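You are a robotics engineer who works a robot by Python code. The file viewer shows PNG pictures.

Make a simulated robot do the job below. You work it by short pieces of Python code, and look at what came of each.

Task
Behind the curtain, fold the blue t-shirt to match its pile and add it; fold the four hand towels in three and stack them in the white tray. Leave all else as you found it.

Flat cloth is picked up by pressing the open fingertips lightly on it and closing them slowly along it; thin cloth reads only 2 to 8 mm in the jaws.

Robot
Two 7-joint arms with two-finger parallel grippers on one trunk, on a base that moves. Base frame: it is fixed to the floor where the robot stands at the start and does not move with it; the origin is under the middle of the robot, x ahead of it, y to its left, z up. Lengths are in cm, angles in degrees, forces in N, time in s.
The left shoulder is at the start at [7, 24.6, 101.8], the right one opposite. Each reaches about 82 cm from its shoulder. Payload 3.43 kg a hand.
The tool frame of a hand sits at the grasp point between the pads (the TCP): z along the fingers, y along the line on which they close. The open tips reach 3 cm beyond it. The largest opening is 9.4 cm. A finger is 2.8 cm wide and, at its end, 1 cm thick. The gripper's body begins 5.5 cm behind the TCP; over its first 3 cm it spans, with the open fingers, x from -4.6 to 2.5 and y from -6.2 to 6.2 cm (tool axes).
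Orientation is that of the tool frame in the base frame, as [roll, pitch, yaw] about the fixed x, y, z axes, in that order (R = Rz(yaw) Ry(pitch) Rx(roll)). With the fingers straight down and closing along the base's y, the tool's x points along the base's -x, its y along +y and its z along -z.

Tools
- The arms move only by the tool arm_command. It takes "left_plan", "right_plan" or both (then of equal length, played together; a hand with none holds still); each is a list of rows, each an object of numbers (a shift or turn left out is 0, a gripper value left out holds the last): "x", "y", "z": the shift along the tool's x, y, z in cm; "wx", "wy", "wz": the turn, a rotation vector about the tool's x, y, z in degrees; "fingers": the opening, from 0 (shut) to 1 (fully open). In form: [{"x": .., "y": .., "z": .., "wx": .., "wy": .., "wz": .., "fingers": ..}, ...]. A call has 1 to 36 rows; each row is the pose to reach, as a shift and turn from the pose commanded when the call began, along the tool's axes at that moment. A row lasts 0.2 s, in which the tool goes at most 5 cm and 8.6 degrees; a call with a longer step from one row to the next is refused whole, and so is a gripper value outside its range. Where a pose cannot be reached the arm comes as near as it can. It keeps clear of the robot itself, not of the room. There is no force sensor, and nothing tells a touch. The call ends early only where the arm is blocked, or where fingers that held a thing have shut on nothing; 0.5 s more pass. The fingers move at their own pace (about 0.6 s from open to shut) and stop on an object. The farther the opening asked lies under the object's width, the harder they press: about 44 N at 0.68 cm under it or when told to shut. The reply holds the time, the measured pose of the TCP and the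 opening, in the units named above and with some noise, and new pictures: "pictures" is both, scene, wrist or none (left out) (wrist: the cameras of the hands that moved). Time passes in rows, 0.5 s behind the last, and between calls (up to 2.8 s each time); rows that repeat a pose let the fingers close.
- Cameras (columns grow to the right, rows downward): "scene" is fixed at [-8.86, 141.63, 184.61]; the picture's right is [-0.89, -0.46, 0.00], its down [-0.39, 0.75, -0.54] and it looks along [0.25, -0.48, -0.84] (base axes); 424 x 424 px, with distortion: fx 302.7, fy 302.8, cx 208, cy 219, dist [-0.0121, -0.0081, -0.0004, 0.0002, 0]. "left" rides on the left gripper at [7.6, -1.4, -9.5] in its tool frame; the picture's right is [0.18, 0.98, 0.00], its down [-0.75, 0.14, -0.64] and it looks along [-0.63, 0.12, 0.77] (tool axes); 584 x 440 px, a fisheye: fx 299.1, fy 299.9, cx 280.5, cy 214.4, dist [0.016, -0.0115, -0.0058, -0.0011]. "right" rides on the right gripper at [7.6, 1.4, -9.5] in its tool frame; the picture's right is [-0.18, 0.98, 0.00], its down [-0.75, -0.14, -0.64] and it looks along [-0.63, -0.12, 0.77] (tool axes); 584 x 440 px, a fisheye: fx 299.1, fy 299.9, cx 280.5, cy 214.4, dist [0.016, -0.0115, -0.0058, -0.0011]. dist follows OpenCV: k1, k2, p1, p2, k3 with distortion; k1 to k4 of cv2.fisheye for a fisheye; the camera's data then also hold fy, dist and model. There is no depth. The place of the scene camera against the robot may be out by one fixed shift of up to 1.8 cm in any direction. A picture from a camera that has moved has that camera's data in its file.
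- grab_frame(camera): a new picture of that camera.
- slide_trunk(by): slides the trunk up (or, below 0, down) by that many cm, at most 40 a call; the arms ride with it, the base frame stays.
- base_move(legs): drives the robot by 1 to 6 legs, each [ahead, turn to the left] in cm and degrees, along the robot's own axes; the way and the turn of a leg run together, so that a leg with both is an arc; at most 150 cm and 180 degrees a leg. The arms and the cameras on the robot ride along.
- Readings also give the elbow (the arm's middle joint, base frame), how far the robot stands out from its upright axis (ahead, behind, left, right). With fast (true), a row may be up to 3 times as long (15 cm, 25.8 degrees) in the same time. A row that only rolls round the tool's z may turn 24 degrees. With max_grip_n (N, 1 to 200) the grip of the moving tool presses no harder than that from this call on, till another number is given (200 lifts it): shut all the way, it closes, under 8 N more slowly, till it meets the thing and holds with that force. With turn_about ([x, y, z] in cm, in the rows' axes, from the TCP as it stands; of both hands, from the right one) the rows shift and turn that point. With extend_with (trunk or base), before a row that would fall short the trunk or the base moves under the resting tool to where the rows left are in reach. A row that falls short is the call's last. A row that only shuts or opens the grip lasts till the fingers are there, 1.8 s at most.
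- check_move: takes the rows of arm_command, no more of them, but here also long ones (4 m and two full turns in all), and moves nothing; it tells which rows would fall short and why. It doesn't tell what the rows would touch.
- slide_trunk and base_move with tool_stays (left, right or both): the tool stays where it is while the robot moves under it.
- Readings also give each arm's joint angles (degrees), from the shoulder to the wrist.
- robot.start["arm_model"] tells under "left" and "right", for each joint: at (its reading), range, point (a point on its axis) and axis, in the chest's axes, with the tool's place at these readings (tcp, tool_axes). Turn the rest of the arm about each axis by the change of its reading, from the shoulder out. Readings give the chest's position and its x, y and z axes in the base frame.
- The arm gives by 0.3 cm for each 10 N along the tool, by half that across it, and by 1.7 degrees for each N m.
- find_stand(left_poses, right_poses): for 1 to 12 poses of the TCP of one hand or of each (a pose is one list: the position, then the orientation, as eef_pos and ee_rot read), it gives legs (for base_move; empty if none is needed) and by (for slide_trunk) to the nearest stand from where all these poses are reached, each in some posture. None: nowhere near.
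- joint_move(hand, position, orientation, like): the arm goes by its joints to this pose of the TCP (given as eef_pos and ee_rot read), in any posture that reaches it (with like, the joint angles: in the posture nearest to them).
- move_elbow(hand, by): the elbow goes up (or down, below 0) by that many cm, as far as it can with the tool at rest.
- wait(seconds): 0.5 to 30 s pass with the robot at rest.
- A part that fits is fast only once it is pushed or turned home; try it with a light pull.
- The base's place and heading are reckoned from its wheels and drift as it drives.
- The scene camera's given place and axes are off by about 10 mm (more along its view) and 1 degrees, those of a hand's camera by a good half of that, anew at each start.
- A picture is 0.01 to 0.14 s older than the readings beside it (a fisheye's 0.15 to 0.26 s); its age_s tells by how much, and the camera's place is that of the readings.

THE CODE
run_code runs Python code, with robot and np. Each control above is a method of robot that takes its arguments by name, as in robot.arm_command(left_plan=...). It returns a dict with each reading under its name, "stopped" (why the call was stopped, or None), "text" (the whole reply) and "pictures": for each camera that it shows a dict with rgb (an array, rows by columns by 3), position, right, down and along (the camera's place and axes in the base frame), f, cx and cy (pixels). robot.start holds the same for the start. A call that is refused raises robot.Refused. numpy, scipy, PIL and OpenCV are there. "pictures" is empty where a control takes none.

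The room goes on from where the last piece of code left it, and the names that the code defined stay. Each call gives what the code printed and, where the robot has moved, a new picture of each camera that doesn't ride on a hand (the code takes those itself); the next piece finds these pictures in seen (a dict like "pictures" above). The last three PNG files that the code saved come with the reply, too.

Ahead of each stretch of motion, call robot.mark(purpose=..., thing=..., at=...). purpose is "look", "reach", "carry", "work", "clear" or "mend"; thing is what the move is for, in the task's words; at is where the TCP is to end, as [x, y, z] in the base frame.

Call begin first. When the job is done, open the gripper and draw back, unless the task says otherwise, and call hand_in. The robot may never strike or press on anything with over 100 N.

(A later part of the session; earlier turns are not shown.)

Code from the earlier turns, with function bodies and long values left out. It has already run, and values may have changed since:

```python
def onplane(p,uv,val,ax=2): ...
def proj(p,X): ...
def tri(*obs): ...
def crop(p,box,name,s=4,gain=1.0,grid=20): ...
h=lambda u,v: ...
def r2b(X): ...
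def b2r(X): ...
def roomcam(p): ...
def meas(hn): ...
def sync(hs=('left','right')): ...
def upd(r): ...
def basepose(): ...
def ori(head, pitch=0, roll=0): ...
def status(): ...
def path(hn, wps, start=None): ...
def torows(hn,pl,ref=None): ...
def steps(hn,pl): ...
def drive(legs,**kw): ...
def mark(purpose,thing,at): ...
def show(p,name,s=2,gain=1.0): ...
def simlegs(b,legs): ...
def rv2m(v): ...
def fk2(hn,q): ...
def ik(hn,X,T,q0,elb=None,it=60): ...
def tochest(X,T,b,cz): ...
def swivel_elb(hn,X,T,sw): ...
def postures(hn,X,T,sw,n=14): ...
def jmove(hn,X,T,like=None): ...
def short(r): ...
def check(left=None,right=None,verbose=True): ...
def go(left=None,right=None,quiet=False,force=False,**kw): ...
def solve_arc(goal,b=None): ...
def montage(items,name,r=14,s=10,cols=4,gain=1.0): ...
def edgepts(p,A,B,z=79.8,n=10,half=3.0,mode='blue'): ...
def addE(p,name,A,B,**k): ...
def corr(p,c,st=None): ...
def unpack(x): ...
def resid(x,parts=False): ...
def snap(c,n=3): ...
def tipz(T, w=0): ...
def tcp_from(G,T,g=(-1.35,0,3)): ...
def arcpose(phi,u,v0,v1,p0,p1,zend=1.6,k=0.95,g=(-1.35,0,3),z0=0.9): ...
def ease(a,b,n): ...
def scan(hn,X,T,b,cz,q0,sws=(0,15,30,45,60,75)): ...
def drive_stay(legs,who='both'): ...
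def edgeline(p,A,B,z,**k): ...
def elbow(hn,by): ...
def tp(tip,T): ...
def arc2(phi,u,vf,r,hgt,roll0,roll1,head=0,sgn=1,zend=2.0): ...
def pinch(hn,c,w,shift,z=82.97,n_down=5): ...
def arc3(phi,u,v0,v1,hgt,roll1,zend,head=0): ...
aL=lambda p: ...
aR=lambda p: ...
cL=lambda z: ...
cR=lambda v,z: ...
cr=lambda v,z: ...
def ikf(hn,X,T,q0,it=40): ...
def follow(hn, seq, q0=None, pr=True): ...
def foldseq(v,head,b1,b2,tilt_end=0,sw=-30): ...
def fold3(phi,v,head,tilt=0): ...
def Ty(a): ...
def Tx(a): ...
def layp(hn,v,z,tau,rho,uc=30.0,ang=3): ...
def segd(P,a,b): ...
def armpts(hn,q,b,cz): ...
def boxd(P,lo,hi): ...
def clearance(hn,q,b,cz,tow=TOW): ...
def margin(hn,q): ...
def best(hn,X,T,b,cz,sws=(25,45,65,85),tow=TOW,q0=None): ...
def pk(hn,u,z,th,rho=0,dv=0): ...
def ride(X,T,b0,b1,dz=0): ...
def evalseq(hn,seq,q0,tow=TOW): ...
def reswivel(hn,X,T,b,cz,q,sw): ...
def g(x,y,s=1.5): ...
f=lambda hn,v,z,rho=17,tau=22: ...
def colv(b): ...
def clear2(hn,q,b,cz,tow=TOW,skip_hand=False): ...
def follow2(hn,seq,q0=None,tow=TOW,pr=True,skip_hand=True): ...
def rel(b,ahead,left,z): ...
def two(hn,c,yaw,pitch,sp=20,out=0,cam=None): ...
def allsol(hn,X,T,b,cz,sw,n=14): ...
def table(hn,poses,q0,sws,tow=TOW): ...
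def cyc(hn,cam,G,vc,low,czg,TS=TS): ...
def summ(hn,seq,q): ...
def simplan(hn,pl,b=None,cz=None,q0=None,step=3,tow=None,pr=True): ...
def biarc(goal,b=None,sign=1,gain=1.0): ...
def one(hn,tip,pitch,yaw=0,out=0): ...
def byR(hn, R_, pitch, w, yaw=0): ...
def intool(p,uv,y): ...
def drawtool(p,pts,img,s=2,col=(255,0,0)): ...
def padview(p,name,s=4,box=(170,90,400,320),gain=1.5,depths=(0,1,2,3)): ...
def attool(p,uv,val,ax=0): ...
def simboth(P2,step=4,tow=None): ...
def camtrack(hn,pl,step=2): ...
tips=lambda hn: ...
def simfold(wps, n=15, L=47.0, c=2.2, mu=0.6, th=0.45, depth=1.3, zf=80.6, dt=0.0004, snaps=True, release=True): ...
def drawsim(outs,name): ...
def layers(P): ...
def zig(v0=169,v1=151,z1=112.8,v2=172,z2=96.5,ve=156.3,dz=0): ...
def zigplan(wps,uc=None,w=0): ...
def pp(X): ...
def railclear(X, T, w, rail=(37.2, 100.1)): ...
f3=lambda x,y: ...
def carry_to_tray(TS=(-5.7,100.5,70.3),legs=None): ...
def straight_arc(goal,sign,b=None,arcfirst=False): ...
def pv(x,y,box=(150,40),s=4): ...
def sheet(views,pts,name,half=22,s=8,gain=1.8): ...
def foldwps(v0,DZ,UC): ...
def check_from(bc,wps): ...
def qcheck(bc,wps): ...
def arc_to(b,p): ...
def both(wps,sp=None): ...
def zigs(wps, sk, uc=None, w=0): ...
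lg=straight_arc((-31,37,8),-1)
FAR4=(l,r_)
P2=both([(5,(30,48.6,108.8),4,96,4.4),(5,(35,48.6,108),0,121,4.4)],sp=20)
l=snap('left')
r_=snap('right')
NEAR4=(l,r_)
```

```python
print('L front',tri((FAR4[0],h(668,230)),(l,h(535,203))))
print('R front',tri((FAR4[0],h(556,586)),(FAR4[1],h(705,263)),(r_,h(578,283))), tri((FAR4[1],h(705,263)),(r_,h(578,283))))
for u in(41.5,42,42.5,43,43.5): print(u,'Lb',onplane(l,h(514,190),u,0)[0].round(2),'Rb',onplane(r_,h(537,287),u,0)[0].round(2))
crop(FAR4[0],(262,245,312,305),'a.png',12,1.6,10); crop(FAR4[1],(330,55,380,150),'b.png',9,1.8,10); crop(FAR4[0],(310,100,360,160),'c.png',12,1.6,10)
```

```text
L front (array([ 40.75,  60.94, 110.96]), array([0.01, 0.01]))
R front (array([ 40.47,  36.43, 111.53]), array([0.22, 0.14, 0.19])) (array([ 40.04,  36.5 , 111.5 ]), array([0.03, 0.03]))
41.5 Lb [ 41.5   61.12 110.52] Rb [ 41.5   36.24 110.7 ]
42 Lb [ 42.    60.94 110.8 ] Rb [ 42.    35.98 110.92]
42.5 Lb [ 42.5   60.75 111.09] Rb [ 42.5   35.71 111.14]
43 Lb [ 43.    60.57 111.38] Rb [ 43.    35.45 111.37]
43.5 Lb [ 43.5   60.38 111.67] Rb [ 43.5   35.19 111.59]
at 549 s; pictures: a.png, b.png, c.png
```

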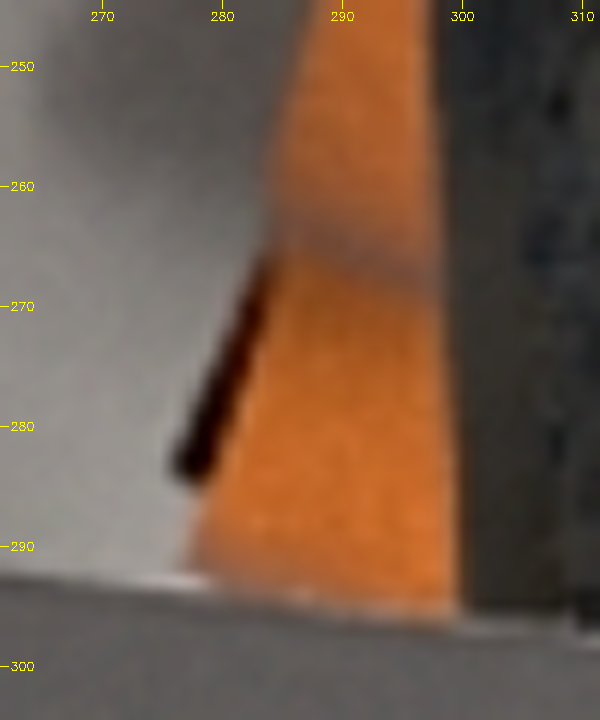

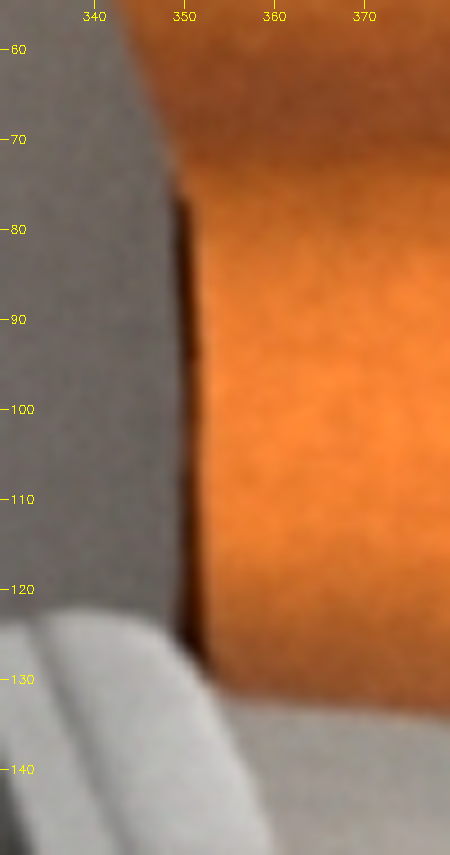

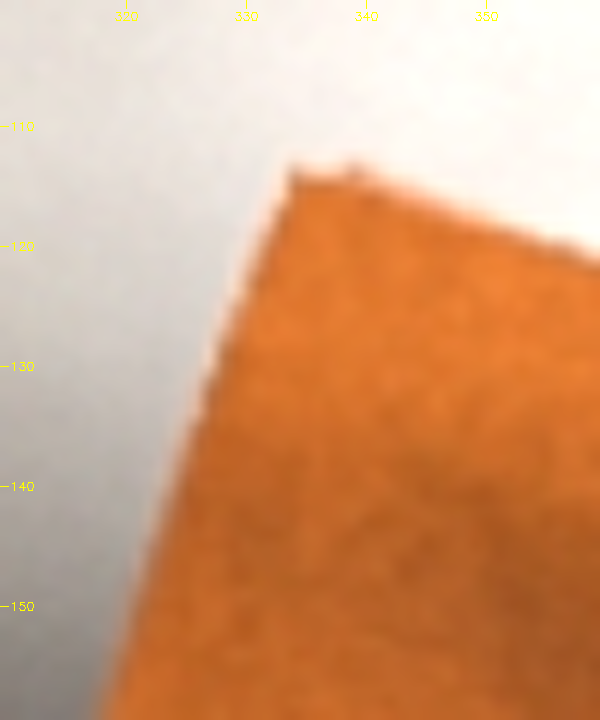

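```python
print('R back',tri((FAR4[0],(275.9,284)),(r_,h(537,287))))
print('L back',tri((FAR4[0],(338.7,113)),(l,h(514,189))))
crop(r_,(230,20,320,160),'a.png',8,1.5,10); crop(l,(225,85,290,210),'b.png',9,1.5,10)
```

```text
R back (array([ 42.25,  36.08, 110.83]), array([0.25, 0.25]))
L back (array([ 42.65,  60.83, 111.19]), array([0.1, 0.1]))
at 549 s; pictures: a.png, b.png
```

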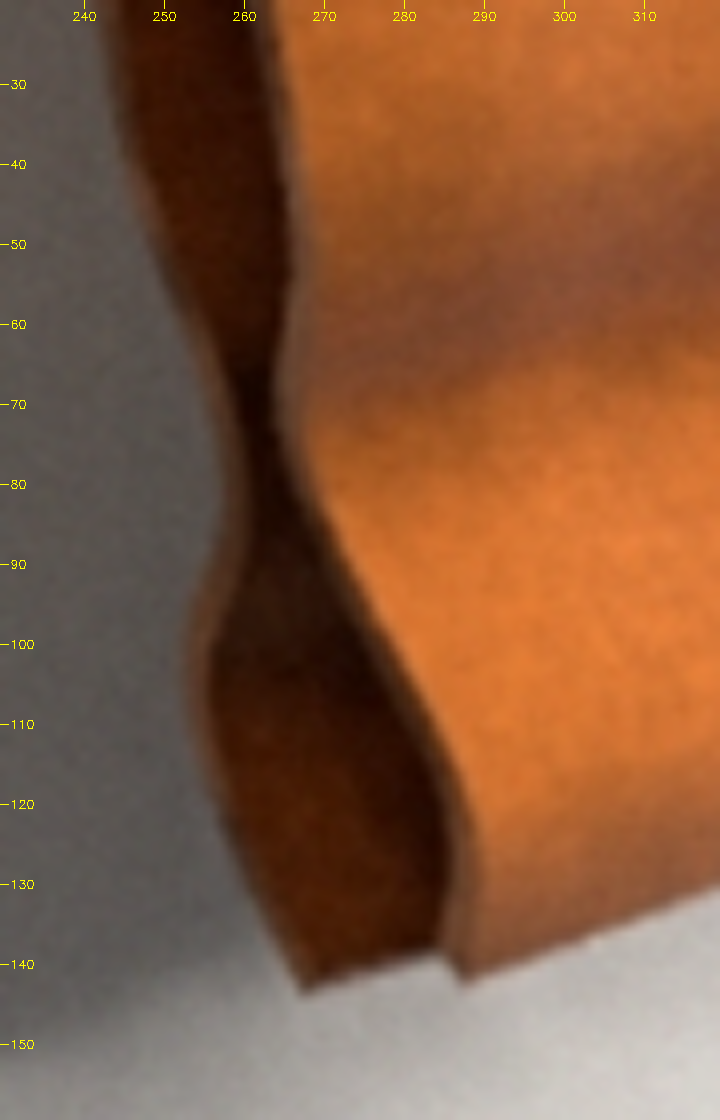

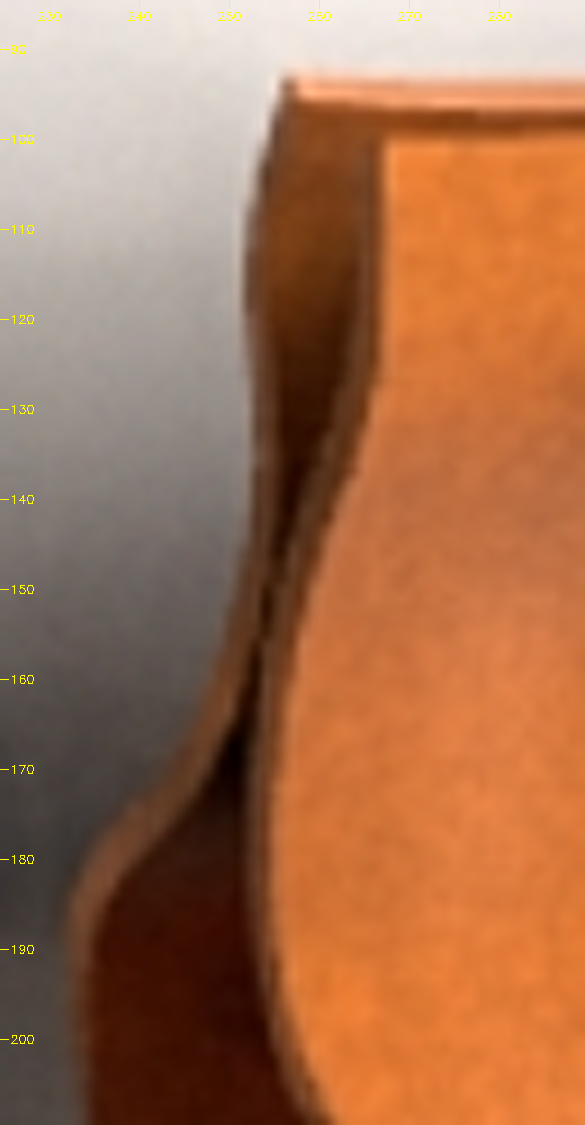

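```python
print('R front face',onplane(r_,[(288,142),(289,128),(287,115),(281,102),(274,89),(268,75),(268,55),(266,35)],111.5).round(1).tolist())
print('R front rear',onplane(r_,[(285,139),(285,128),(283,115),(277,102),(270,89),(264.5,75),(265,55),(263.5,35)],111.5).round(1).tolist())
print('R back',onplane(r_,[(268,143),(261,130),(257,118),(255.5,105),(258,94),(261,82),(258,68)],110.95).round(1).tolist())
print('L front rear',onplane(l,[(265,100),(264.5,115),(262,130),(257,143),(253,160),(252,180)],110.96).round(1).tolist())
print('L back',onplane(l,[(257.5,96),(254,108),(254.5,120),(255,135),(253.5,150),(250,166)],111.2).round(1).tolist())
for R_,p,w in[((42.6,38.6,111.1),121,4.4),((42.6,38.6,111.1),125,6),((42.6,38.6,111.1),128,7),((42.6,38.6,111.1),130,8),((43.3,38.6,111.1),128,7),((42.2,38.6,113.2),128,7),((42.2,38.6,113.2),128,0.3),((42.2,38.6,113.2),121,0.3)]:
    X,T=byR('right',R_,p,w); print(R_,p,w,round(railclear(X,T,w,rail=(37.5,100.1)),1))
```

```text
R front face [[40.2, 36.5, 111.5], [39.7, 37.6, 111.5], [39.6, 38.5, 111.5], [40.0, 39.3, 111.5], [40.6, 40.0, 111.5], [41.0, 40.9, 111.5], [40.5, 42.2, 111.5], [40.2, 43.5, 111.5]]
R front rear [[40.5, 36.6, 111.5], [40.2, 37.5, 111.5], [40.1, 38.4, 111.5], [40.6, 39.2, 111.5], [41.1, 40.0, 111.5], [41.5, 40.9, 111.5], [40.8, 42.2, 111.5], [40.5, 43.5, 111.5]]
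R back [[42.1, 36.0, 111.0], [42.8, 36.8, 111.0], [43.0, 37.7, 111.0], [42.7, 38.7, 111.0], [41.9, 39.7, 111.0], [41.0, 40.6, 111.0], [41.0, 41.5, 111.0]]
L front rear [[41.1, 60.9, 111.0], [40.8, 59.9, 111.0], [40.7, 58.8, 111.0], [41.1, 57.6, 111.0], [41.2, 56.0, 111.0], [40.9, 54.4, 111.0]]
L back [[42.5, 60.6, 111.2], [42.8, 59.6, 111.2], [42.4, 58.8, 111.2], [42.0, 57.8, 111.2], [41.8, 56.6, 111.2], [41.9, 55.0, 111.2]]
(42.6, 38.6, 111.1) 121 4.4 1.7
(42.6, 38.6, 111.1) 125 6 1.8
(42.6, 38.6, 111.1) 128 7 1.7
(42.6, 38.6, 111.1) 130 8 1.7
(43.3, 38.6, 111.1) 128 7 1.3
(42.2, 38.6, 113.2) 128 7 3.6
(42.2, 38.6, 113.2) 128 0.3 0.3
(42.2, 38.6, 113.2) 121 0.3 1.7
at 549 s; pictures: none, as the robot has not moved
```

```python
PL=path('left',[(4,*byR('left',(38.3,59.0,109.8),128,7),7)])
PR=path('right',[(4,*byR('right',(38.8,38.15,110.6),129,7.6),7.6)])
print([round(min(railclear(X,T,w,rail=(37.5,100.1)) for X,T,w in pl),1) for pl in(PL,PR)])
go(PL,PR)
l=snap('left'); r_=snap('right'); N4b=(l,r_)
padview(r_,'r.png',4,(150,40,420,320),1.2); padview(l,'l.png',4,(150,40,420,320),1.2)
```

```text
[np.float64(2.9), np.float64(3.0)]
t 550.9 stopped None base [-30.98  37.61   7.3 ] chest z 124.33 out [72.0, 27.0, 33.0, 31.0]
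  left [ 33.87  58.98 110.74] err [ 0.09 -0.02  0.03] rot err 0.2 w 7.0 elbow [  1.41  67.95 126.3 ] q [  99.    5.   22.   77. -157. -124.  116.]
  right [ 34.1   38.15 111.69] err [ 0.02 -0.    0.02] rot err 0.3 w 7.62 elbow [  5.71  25.39 127.7 ] q [103. -14.  16.  76. -40. 136.  17.]
at 551 s; pictures: scene, r.png, l.png
```

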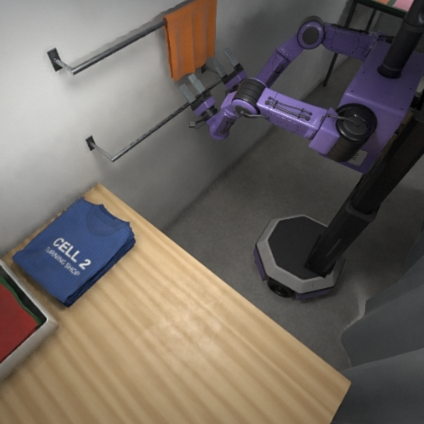

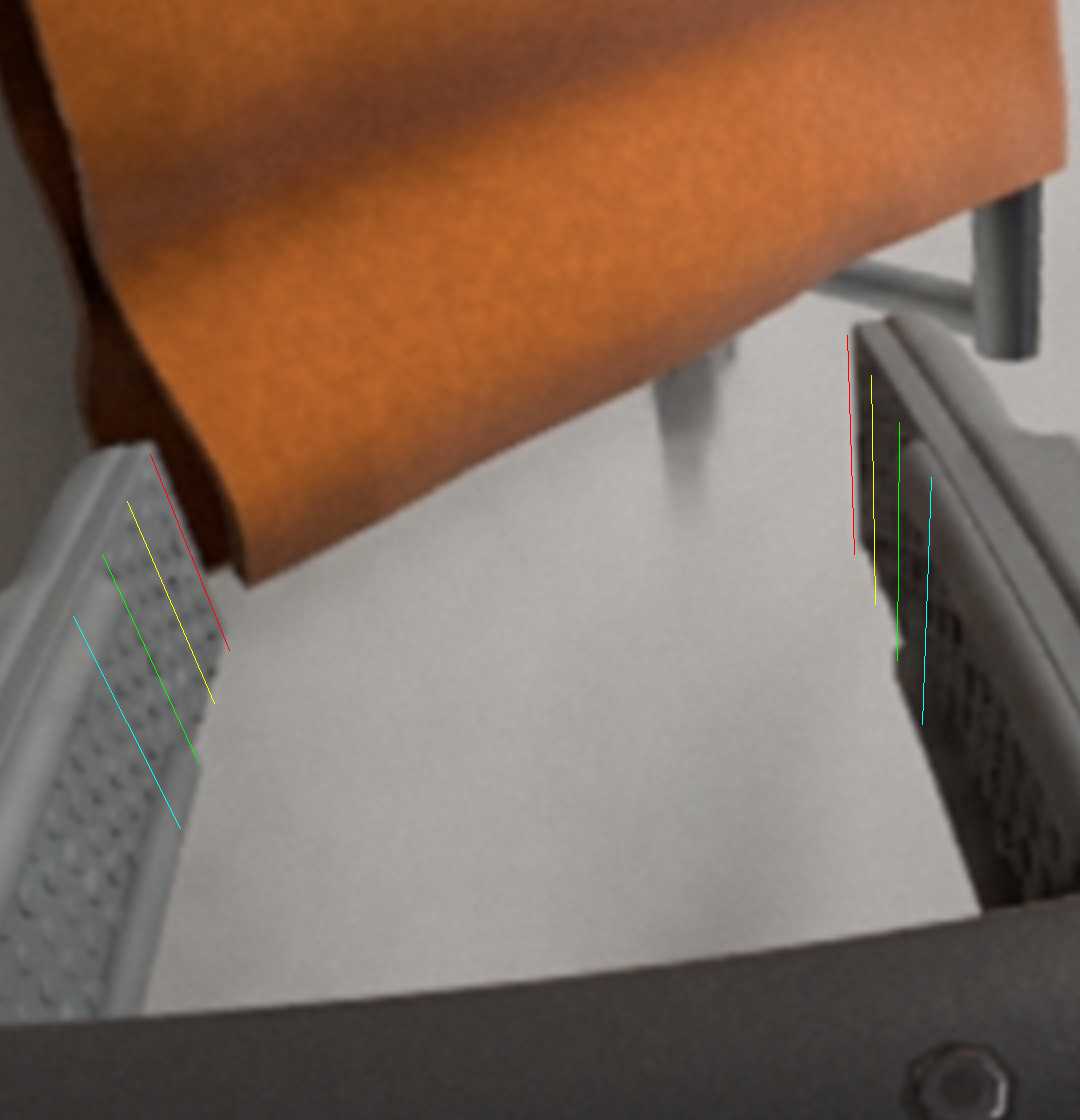

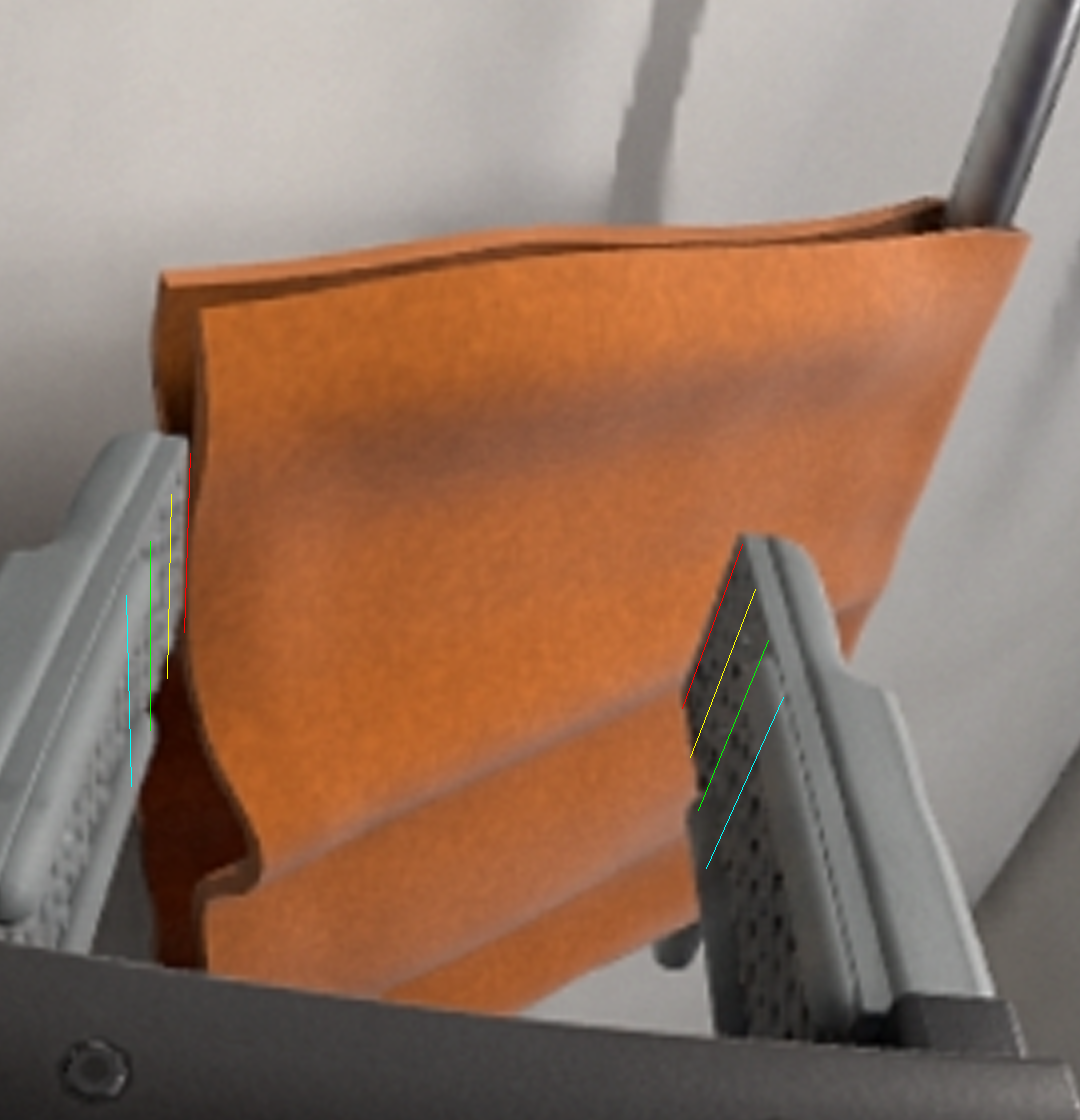

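```python
a=(r_,pv(250,587)); b=(NEAR4[1],(288,142)); c=(FAR4[1],(352.7,131.5))
print(tri(a,b),tri(a,b,c),tri(a,c))
for u in(39.8,40.2,40.6,41): print(u,onplane(r_,pv(250,587),u,0)[0].round(2),onplane(NEAR4[1],(288,142),u,0)[0].round(2))
print('back v~38.7',tri((r_,pv(88,410)),(NEAR4[1],(255.5,105))))
print('L',tri((l,pv(203,310)),(NEAR4[0],(267.3,100.3)),(FAR4[0],(333.7,114))), tri((l,pv(166,289)),(NEAR4[0],(257.5,96))))
```

```text
(array([ 40.74,  36.17, 111.79]), array([0.04, 0.04])) (array([ 40.2 ,  36.45, 111.55]), array([0.11, 0.04, 0.07])) (array([ 40.15,  36.49, 111.55]), array([0.09, 0.09]))
39.8 [ 39.8   36.8  111.48] [ 39.8   36.65 111.31]
40.2 [ 40.2   36.55 111.6 ] [ 40.2   36.42 111.53]
40.6 [ 40.6   36.3  111.73] [ 40.6   36.2  111.74]
41 [ 41.    36.05 111.86] [ 41.    35.97 111.95]
back v~38.7 (array([ 43.44,  38.57, 111.25]), array([0.09, 0.09]))
L (array([ 40.73,  61.06, 110.97]), array([0.12, 0.07, 0.05])) (array([ 43.39,  60.34, 111.67]), array([0.02, 0.02]))
at 551 s; pictures: none, as the robot has not moved
```

```python
mark('reach','orange hand towel',(38,38.2,112.8))
PR=path('right',[(3,*byR('right',(41.0,38.2,110.95),129,7.6),7.6),(2,*byR('right',(41.8,38.2,111.55),129,7.6),7.6),(2,*byR('right',(42.6,38.2,111.8),129,7.6),7.6)])
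print(round(min(railclear(X,T,w,rail=(37.5,100.1)) for X,T,w in PR),1))
go(None,PR)
r_=snap('right'); padview(r_,'r.png',4,(150,40,420,320),1.4)
```

```text
2.4
t 552.7 stopped None base [-30.98  37.61   7.3 ] chest z 124.33 out [74.0, 27.0, 33.0, 31.0]
  left [ 33.88  59.   110.72] err [ 0.1  -0.    0.01] rot err 0.2 w 7.0 elbow [  1.38  68.04 126.3 ] q [  99.    5.   22.   77. -157. -124.  116.]
  right [ 37.88  38.15 112.85] err [ 0.   -0.05 -0.02] rot err 0.3 w 7.62 elbow [  6.51  23.74 126.3 ] q [100. -10.  19.  67. -39. 125.  22.]
at 553 s; pictures: scene, r.png
```

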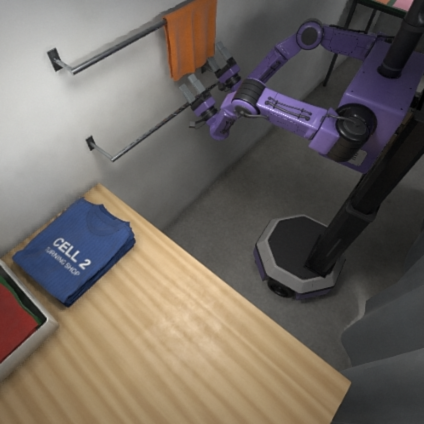

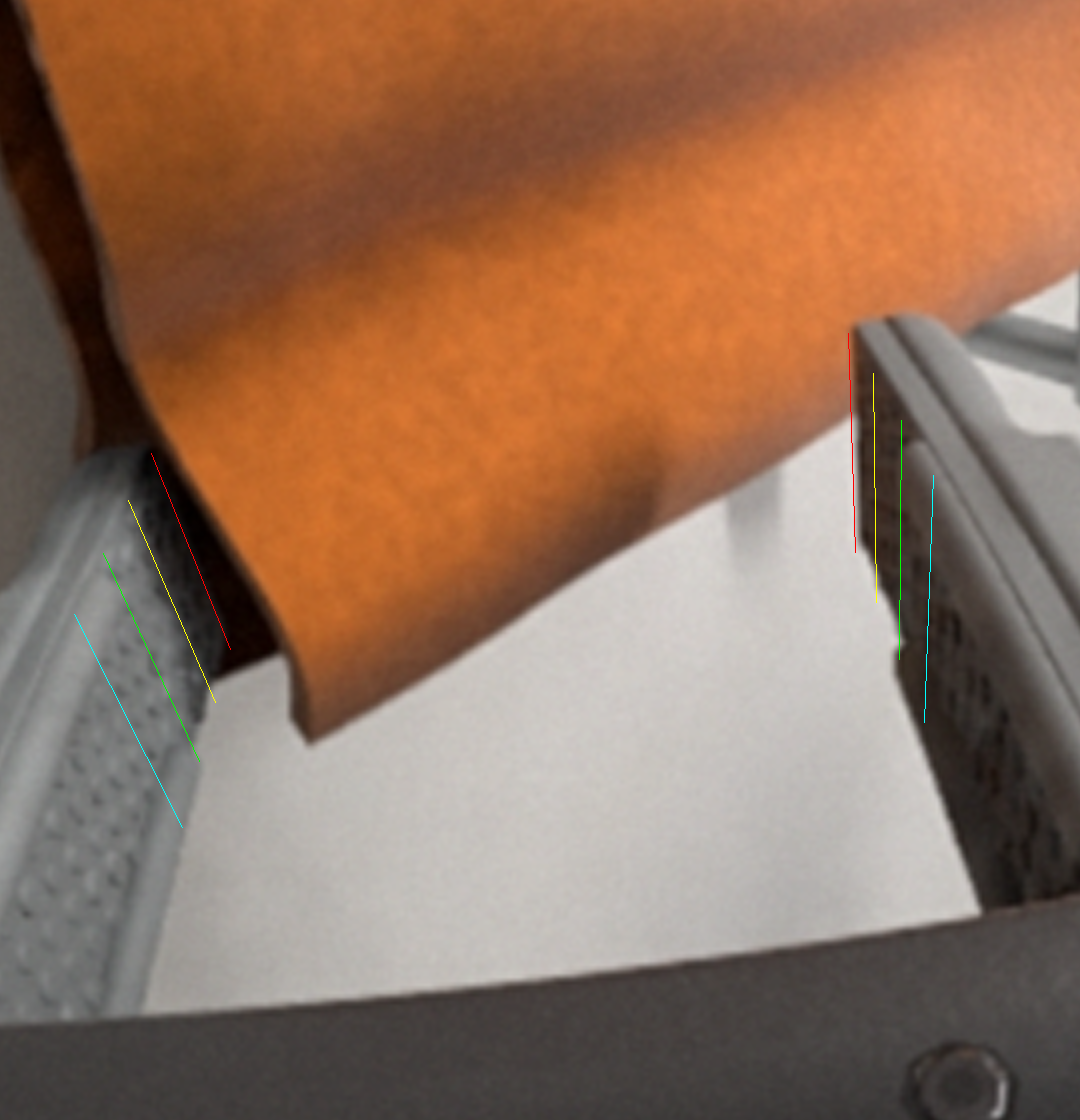

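```python
print(onplane(r_,[pv(*p) for p in[(310,743),(298,655),(250,570),(180,455),(130,365)]],111.6).round(1).tolist(),tri((r_,pv(310,743)),(N4b[1],pv(250,587))))
Rg=(42.3,38.2,113.1)
PR=path('right',[(3,*byR('right',Rg,128,7.0),7.0),(3,*byR('right',Rg,125,3.2),3.2),(3,*byR('right',Rg,121,0.3),0),(2,None,None,0),(4,*one('right',(38.0,38.2,112.9),121),0)])
print(round(min(railclear(X,T,w,rail=(37.5,100.1)) for X,T,w in PR),1))
go(None,PR)
l=snap('left'); r_=snap('right'); N4c=(l,r_)
padview(r_,'r.png',4,(150,40,420,320),1.3); padview(l,'l.png',4,(150,40,420,320),1.2)
sc=snap('scene',4); crop(sc,(150,0,250,120),'s.png',8,1.2)
```

```text
[[40.4, 36.6, 111.6], [39.7, 38.2, 111.6], [40.2, 39.1, 111.6], [41.0, 40.1, 111.6], [41.5, 41.0, 111.6]] (array([ 41.36,  35.84, 111.93]), array([0.04, 0.04]))
1.5
t 557.0 stopped None base [-30.98  37.61   7.3 ] chest z 124.33 out [72.0, 27.0, 33.0, 31.0]
  left [ 33.83  59.01 110.74] err [0.05 0.01 0.03] rot err 0.2 w 7.0 elbow [  1.41  67.95 126.3 ] q [  99.    5.   22.   77. -157. -124.  116.]
  right [ 35.42  38.12 111.41] err [-0.01 -0.08  0.06] rot err 0.2 w 0.69 elbow [  6.31  23.28 128.9 ] q [105.  -9.  22.  79. -35. 125.  21.]
at 558 s; pictures: scene, r.png, l.png, s.png
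```

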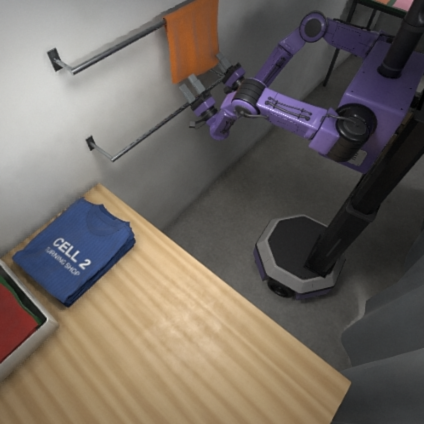

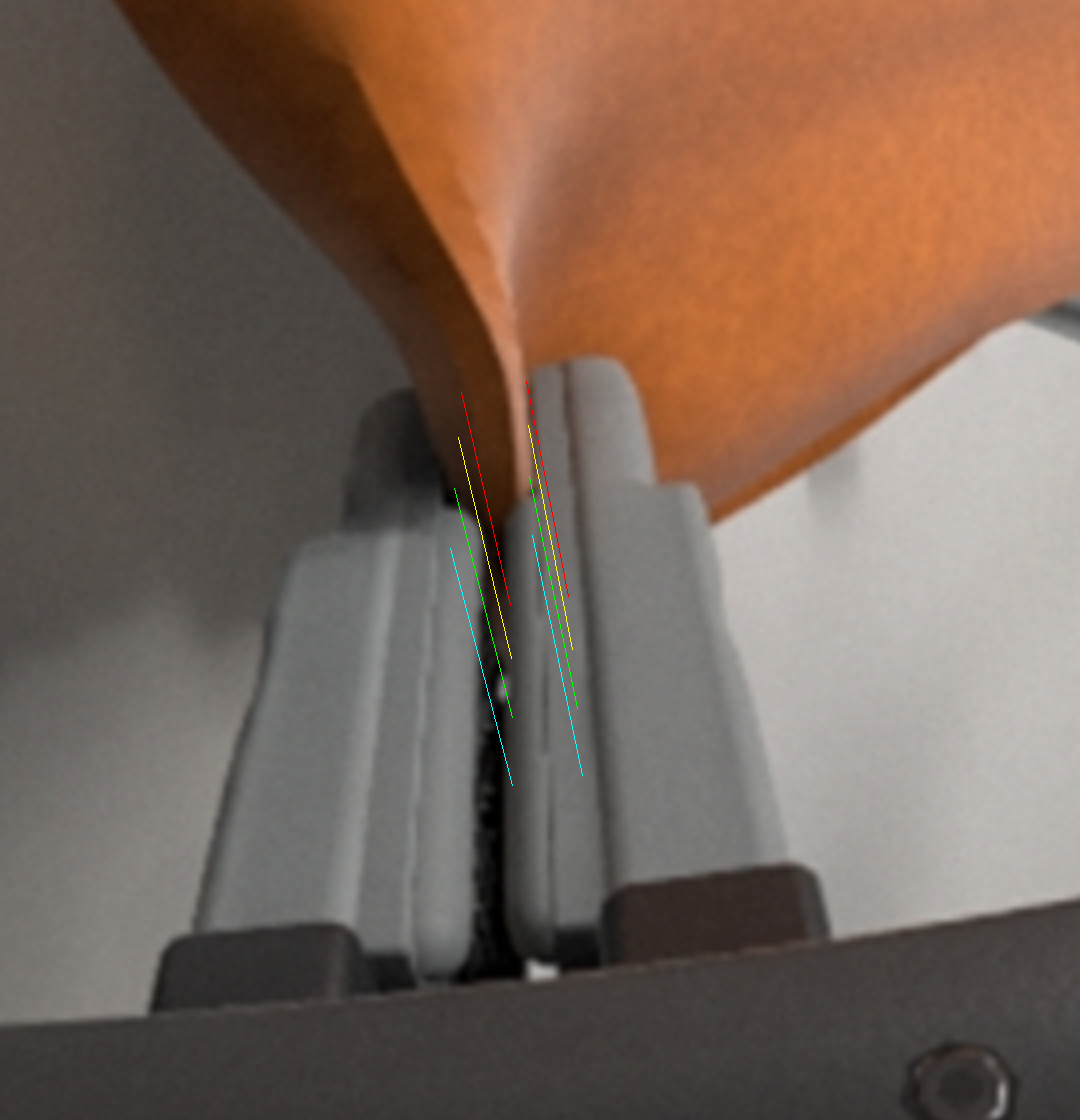

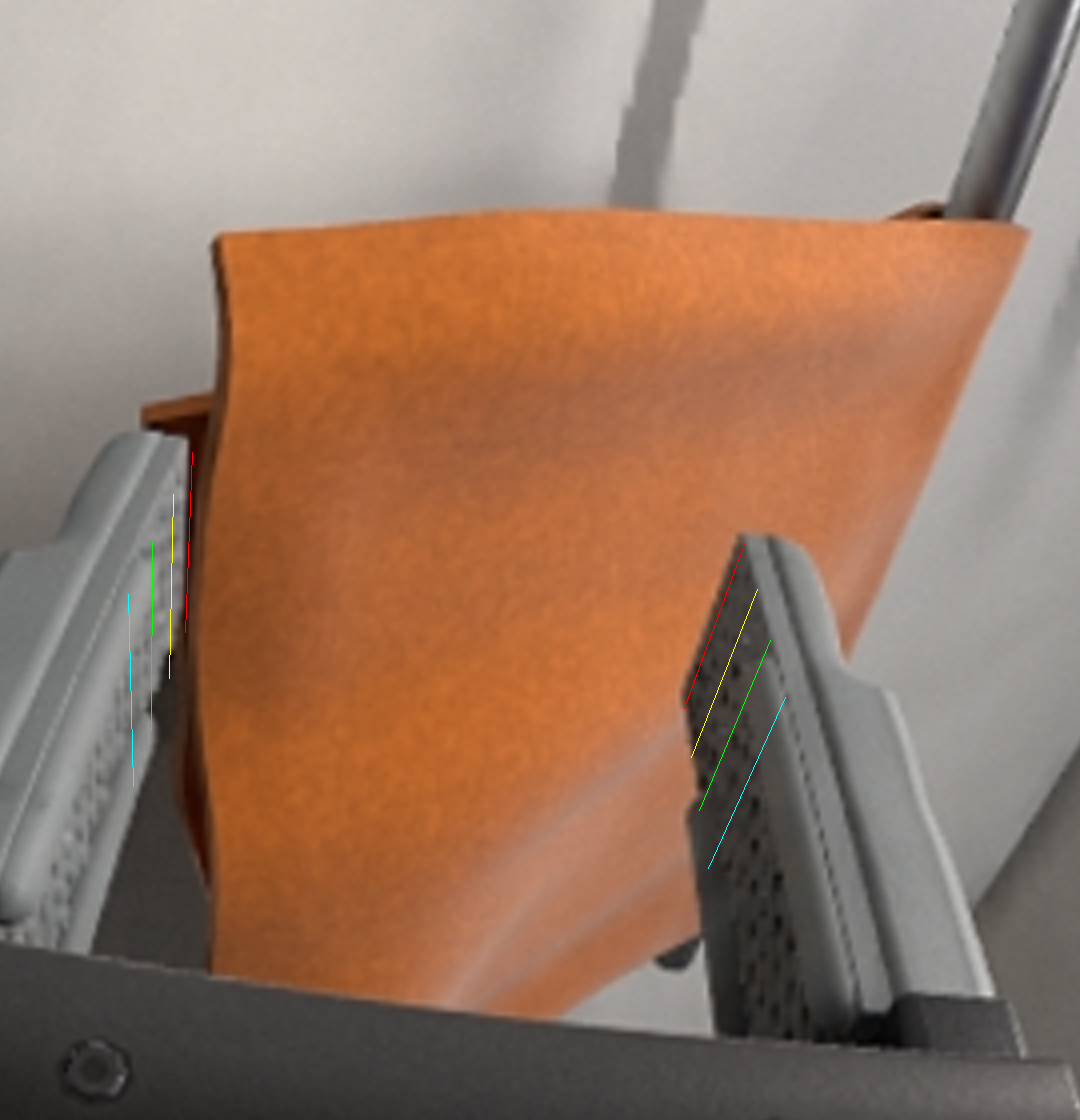

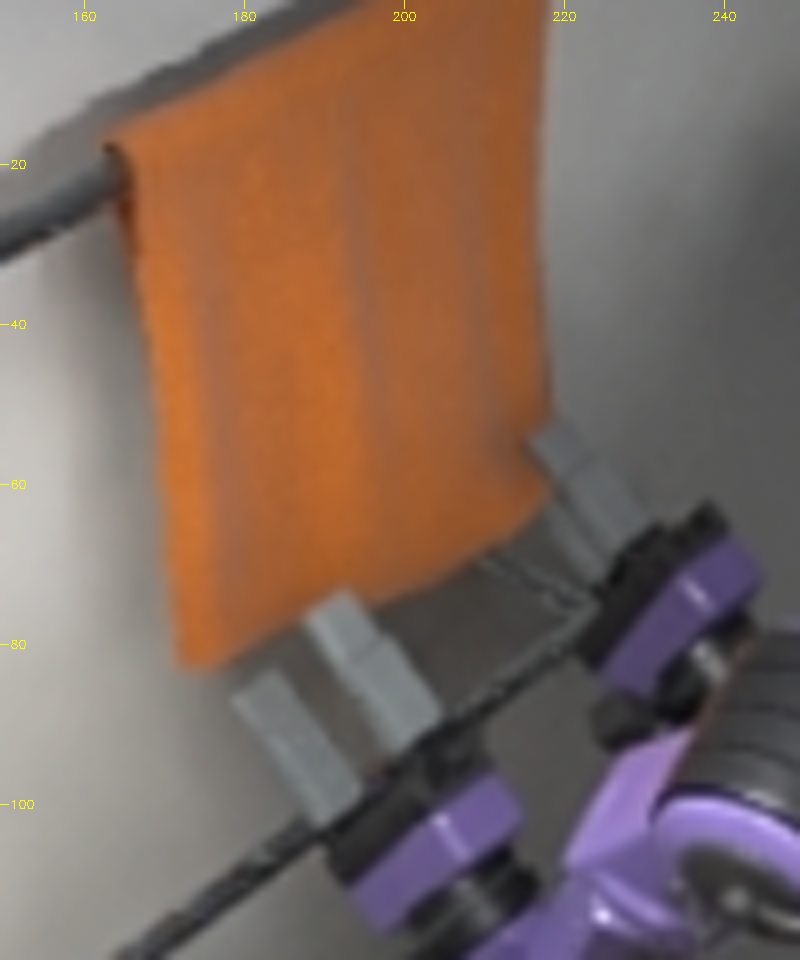

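```python
print(tri((l,pv(222,236)),(sc,(171.6,83.0))))
for z in(110.7,111.0,111.3): print(z,[onplane(l,pv(*p),z,2)[0].round(1).tolist() for p in[(222,236),(231,330),(224,420),(212,520),(203,620),(203,720)]])
for z in(111,111.5,112): print('back',z,[onplane(l,pv(*p),z,2)[0].round(1).tolist() for p in[(143,420)]])
for X in[(40.75,61,110.96),(38.3,60.4,109.8)]: print(proj(sc,X))
show(l,'l.png',2,1.2)
```

```text
(array([ 40.83,  62.11, 111.33]), array([0.1, 0.1]))
110.7 [[39.7, 62.7, 110.7], [39.2, 61.6, 110.7], [39.2, 60.2, 110.7], [39.4, 58.6, 110.7], [39.5, 56.7, 110.7], [39.4, 54.7, 110.7]]
111.0 [[40.3, 62.4, 111.0], [39.8, 61.3, 111.0], [39.8, 59.9, 111.0], [40.0, 58.1, 111.0], [40.1, 56.2, 111.0], [40.0, 54.2, 111.0]]
111.3 [[40.9, 62.2, 111.3], [40.4, 61.0, 111.3], [40.4, 59.6, 111.3], [40.5, 57.7, 111.3], [40.7, 55.7, 111.3], [40.6, 53.6, 111.3]]
back 111 [[42.6, 58.5, 111.0]]
back 111.5 [[43.8, 57.8, 111.5]]
back 112 [[44.9, 57.1, 112.0]]
[[173.59  82.75]]
[[179.42  87.17]]
at 558 s; pictures: l.png
```

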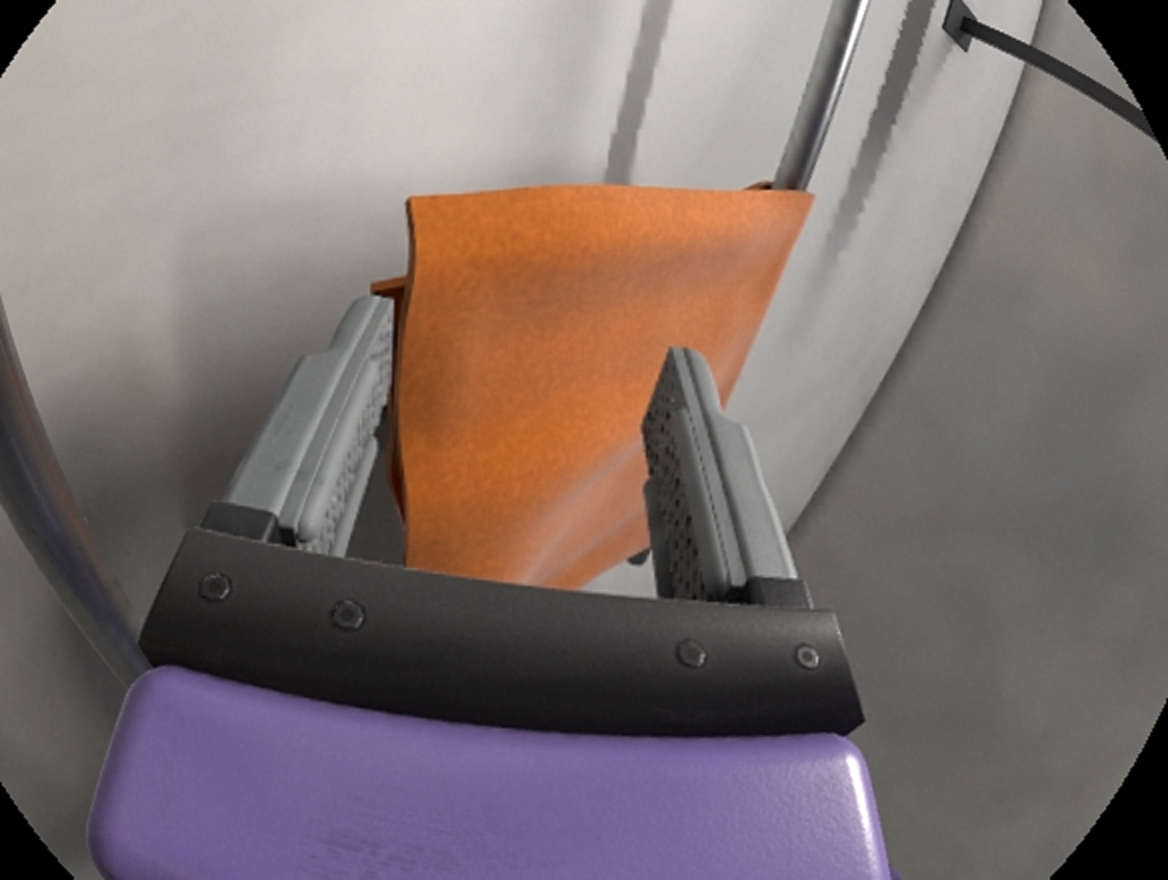

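```python
mark('reach','orange hand towel',(38,60.2,112.4))
PL=path('left',[(4,*byR('left',(41.7,60.2,110.4),127,7),7),(3,*byR('left',(42.5,60.2,111.7),127,7),7)])
rc=min(railclear(X,T,w,rail=(37.5,100.1)) for X,T,w in PL); print(round(rc,1))
if rc>1: go(PL,None)
l=snap('left'); padview(l,'l.png',4,(150,40,420,320),1.2)
```

```text
1.9
t 559.9 stopped None base [-30.98  37.61   7.3 ] chest z 124.22 out [77.0, 27.0, 31.0, 31.0]
  left [ 38.09  60.2  112.66] err [ 0.1  -0.   -0.03] rot err 0.3 w 7.0 elbow [  1.71  63.19 127.1 ] q [ 102.   -6.    8.   68. -146. -114.  122.]
  right [ 35.45  38.14 111.37] err [ 0.02 -0.06  0.02] rot err 0.2 w 0.69 elbow [  6.31  23.28 128.8 ] q [105.  -9.  22.  79. -35. 125.  21.]
at 560 s; pictures: scene, l.png
```

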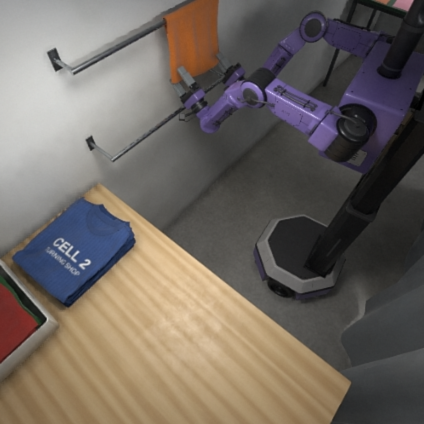

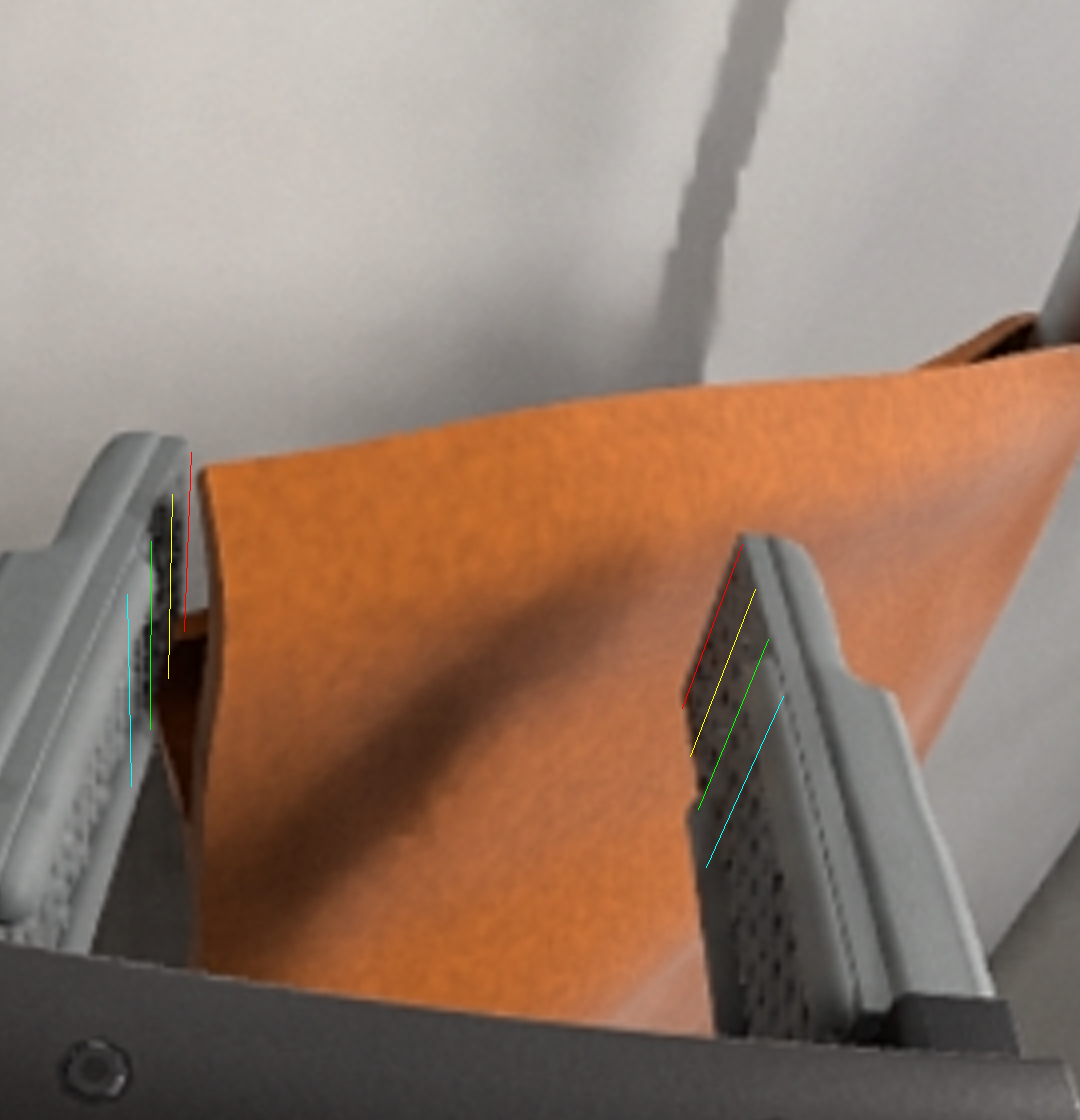

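```python
print(tri((l,pv(207,468)),(N4c[0],pv(222,236))),[onplane(l,pv(*p),111.1,2)[0].round(1).tolist() for p in[(207,468),(223,560),(224,650),(214,740)]])
Rg=(42.4,60.2,112.6)
PL=path('left',[(2,*byR('left',Rg,126,6.6),6.6),(3,*byR('left',Rg,123,3.2),3.2),(3,*byR('left',Rg,119.5,0.3),0),(2,None,None,0),(4,*one('left',(37.9,60.2,112.6),120),0)])
rc=min(railclear(X,T,w,rail=(37.5,100.1)) for X,T,w in PL); print(round(rc,1))
if rc>1: go(PL,None)
l=snap('left'); r_=snap('right'); show(l,'l.png',1.5,1.2); show(r_,'r.png',1.5,1.2)
sc=snap('scene',4); crop(sc,(150,0,250,120),'s.png',7,1.2)
```

```text
(array([ 41.71,  61.88, 111.6 ]), array([0.11, 0.11])) [[40.9, 62.4, 111.1], [40.4, 61.5, 111.1], [40.3, 60.4, 111.1], [40.5, 58.8, 111.1]]
1.3
t 563.1 stopped None base [-30.98  37.61   7.3 ] chest z 124.22 out [72.0, 27.0, 31.0, 31.0]
  left [ 35.39  60.16 111.1 ] err [ 0.09 -0.04 -0.  ] rot err 0.1 w 0.69 elbow [  1.37  63.31 130.  ] q [ 107.   -6.    8.   81. -145. -114.  122.]
  right [ 35.42  38.14 111.37] err [-0.01 -0.06  0.02] rot err 0.2 w 0.69 elbow [  6.31  23.28 128.8 ] q [105.  -9.  22.  79. -35. 125.  21.]
at 564 s; pictures: scene, l.png, r.png, s.png
```

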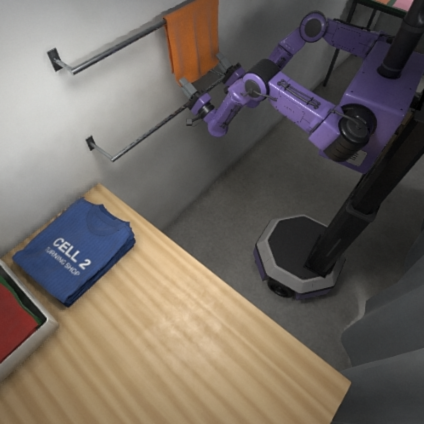

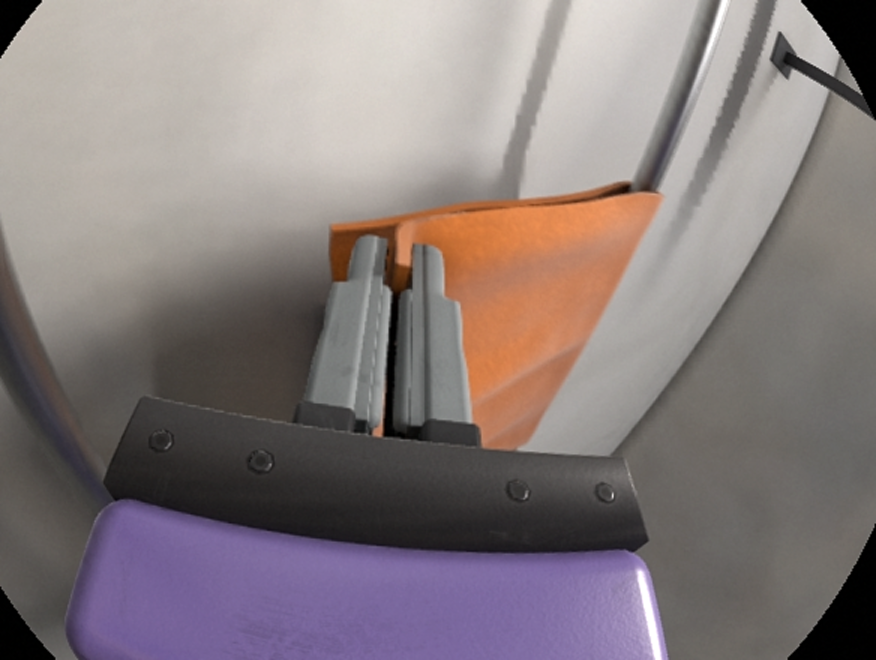

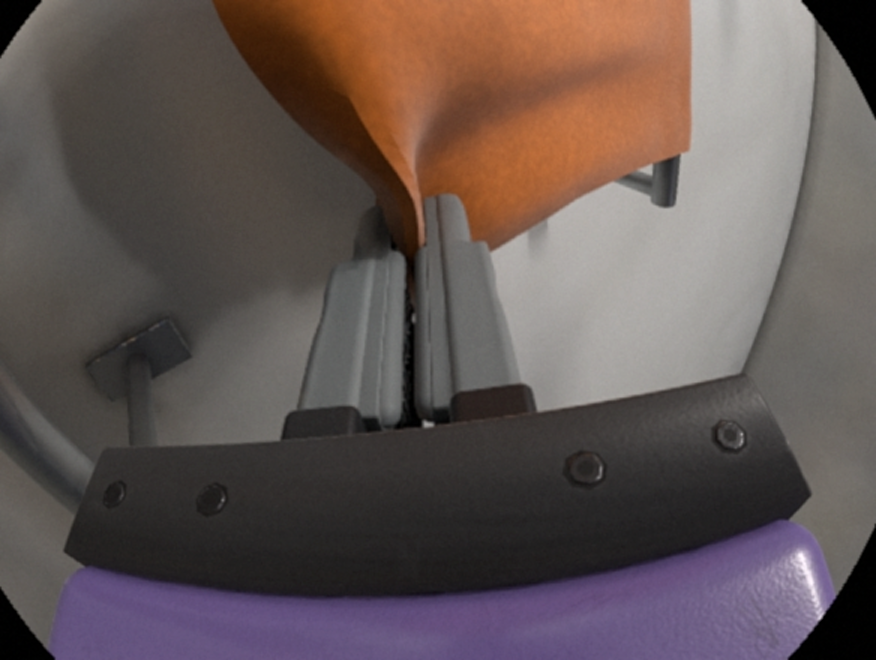

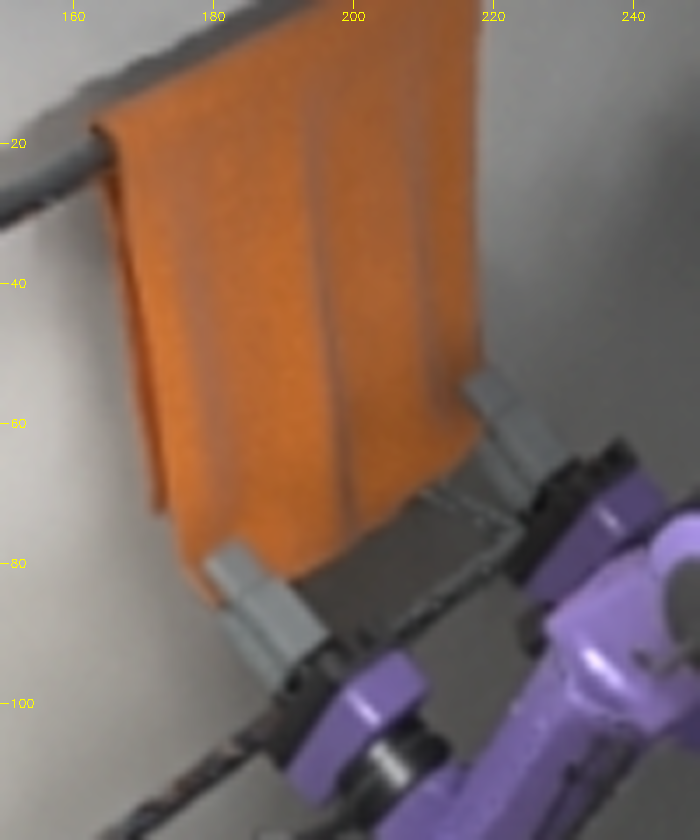

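```python
SP=22.6
mark('carry','orange hand towel',(29.7,165,138))
P2=both([(4,(30,48.5,115.5),3,110,0),(6,(21.5,47,121),6,76,0),(6,(10.5,45,129.5),8,44,0)])
print([round(min(railclear(X,T,w,rail=(37.5,100.1)) for X,T,w in pl),1) for pl in P2])
go(*P2)
l=snap('left'); r_=snap('right'); show(l,'l.png',1.5,1.2); show(r_,'r.png',1.5,1.2)
```

```text
[np.float64(5.9), np.float64(5.6)]
t 568.6 stopped None base [-30.98  37.61   7.3 ] chest z 124.31 out [43.0, 27.0, 52.0, 49.0]
  left [  6.92  55.91 131.57] err [ 0.06  0.01 -0.09] rot err 0.4 w 0.69 elbow [-23.31  82.96 144.9 ] q [166.  47.  62. 132. -51. -88.  14.]
  right [ 10.02  33.45 131.65] err [ 0.01 -0.07 -0.01] rot err 0.3 w 0.46 elbow [ -6.55  -1.86 144.1 ] q [150.  43.  78. 129.  69.  97. -36.]
at 569 s; pictures: scene, l.png, r.png
```

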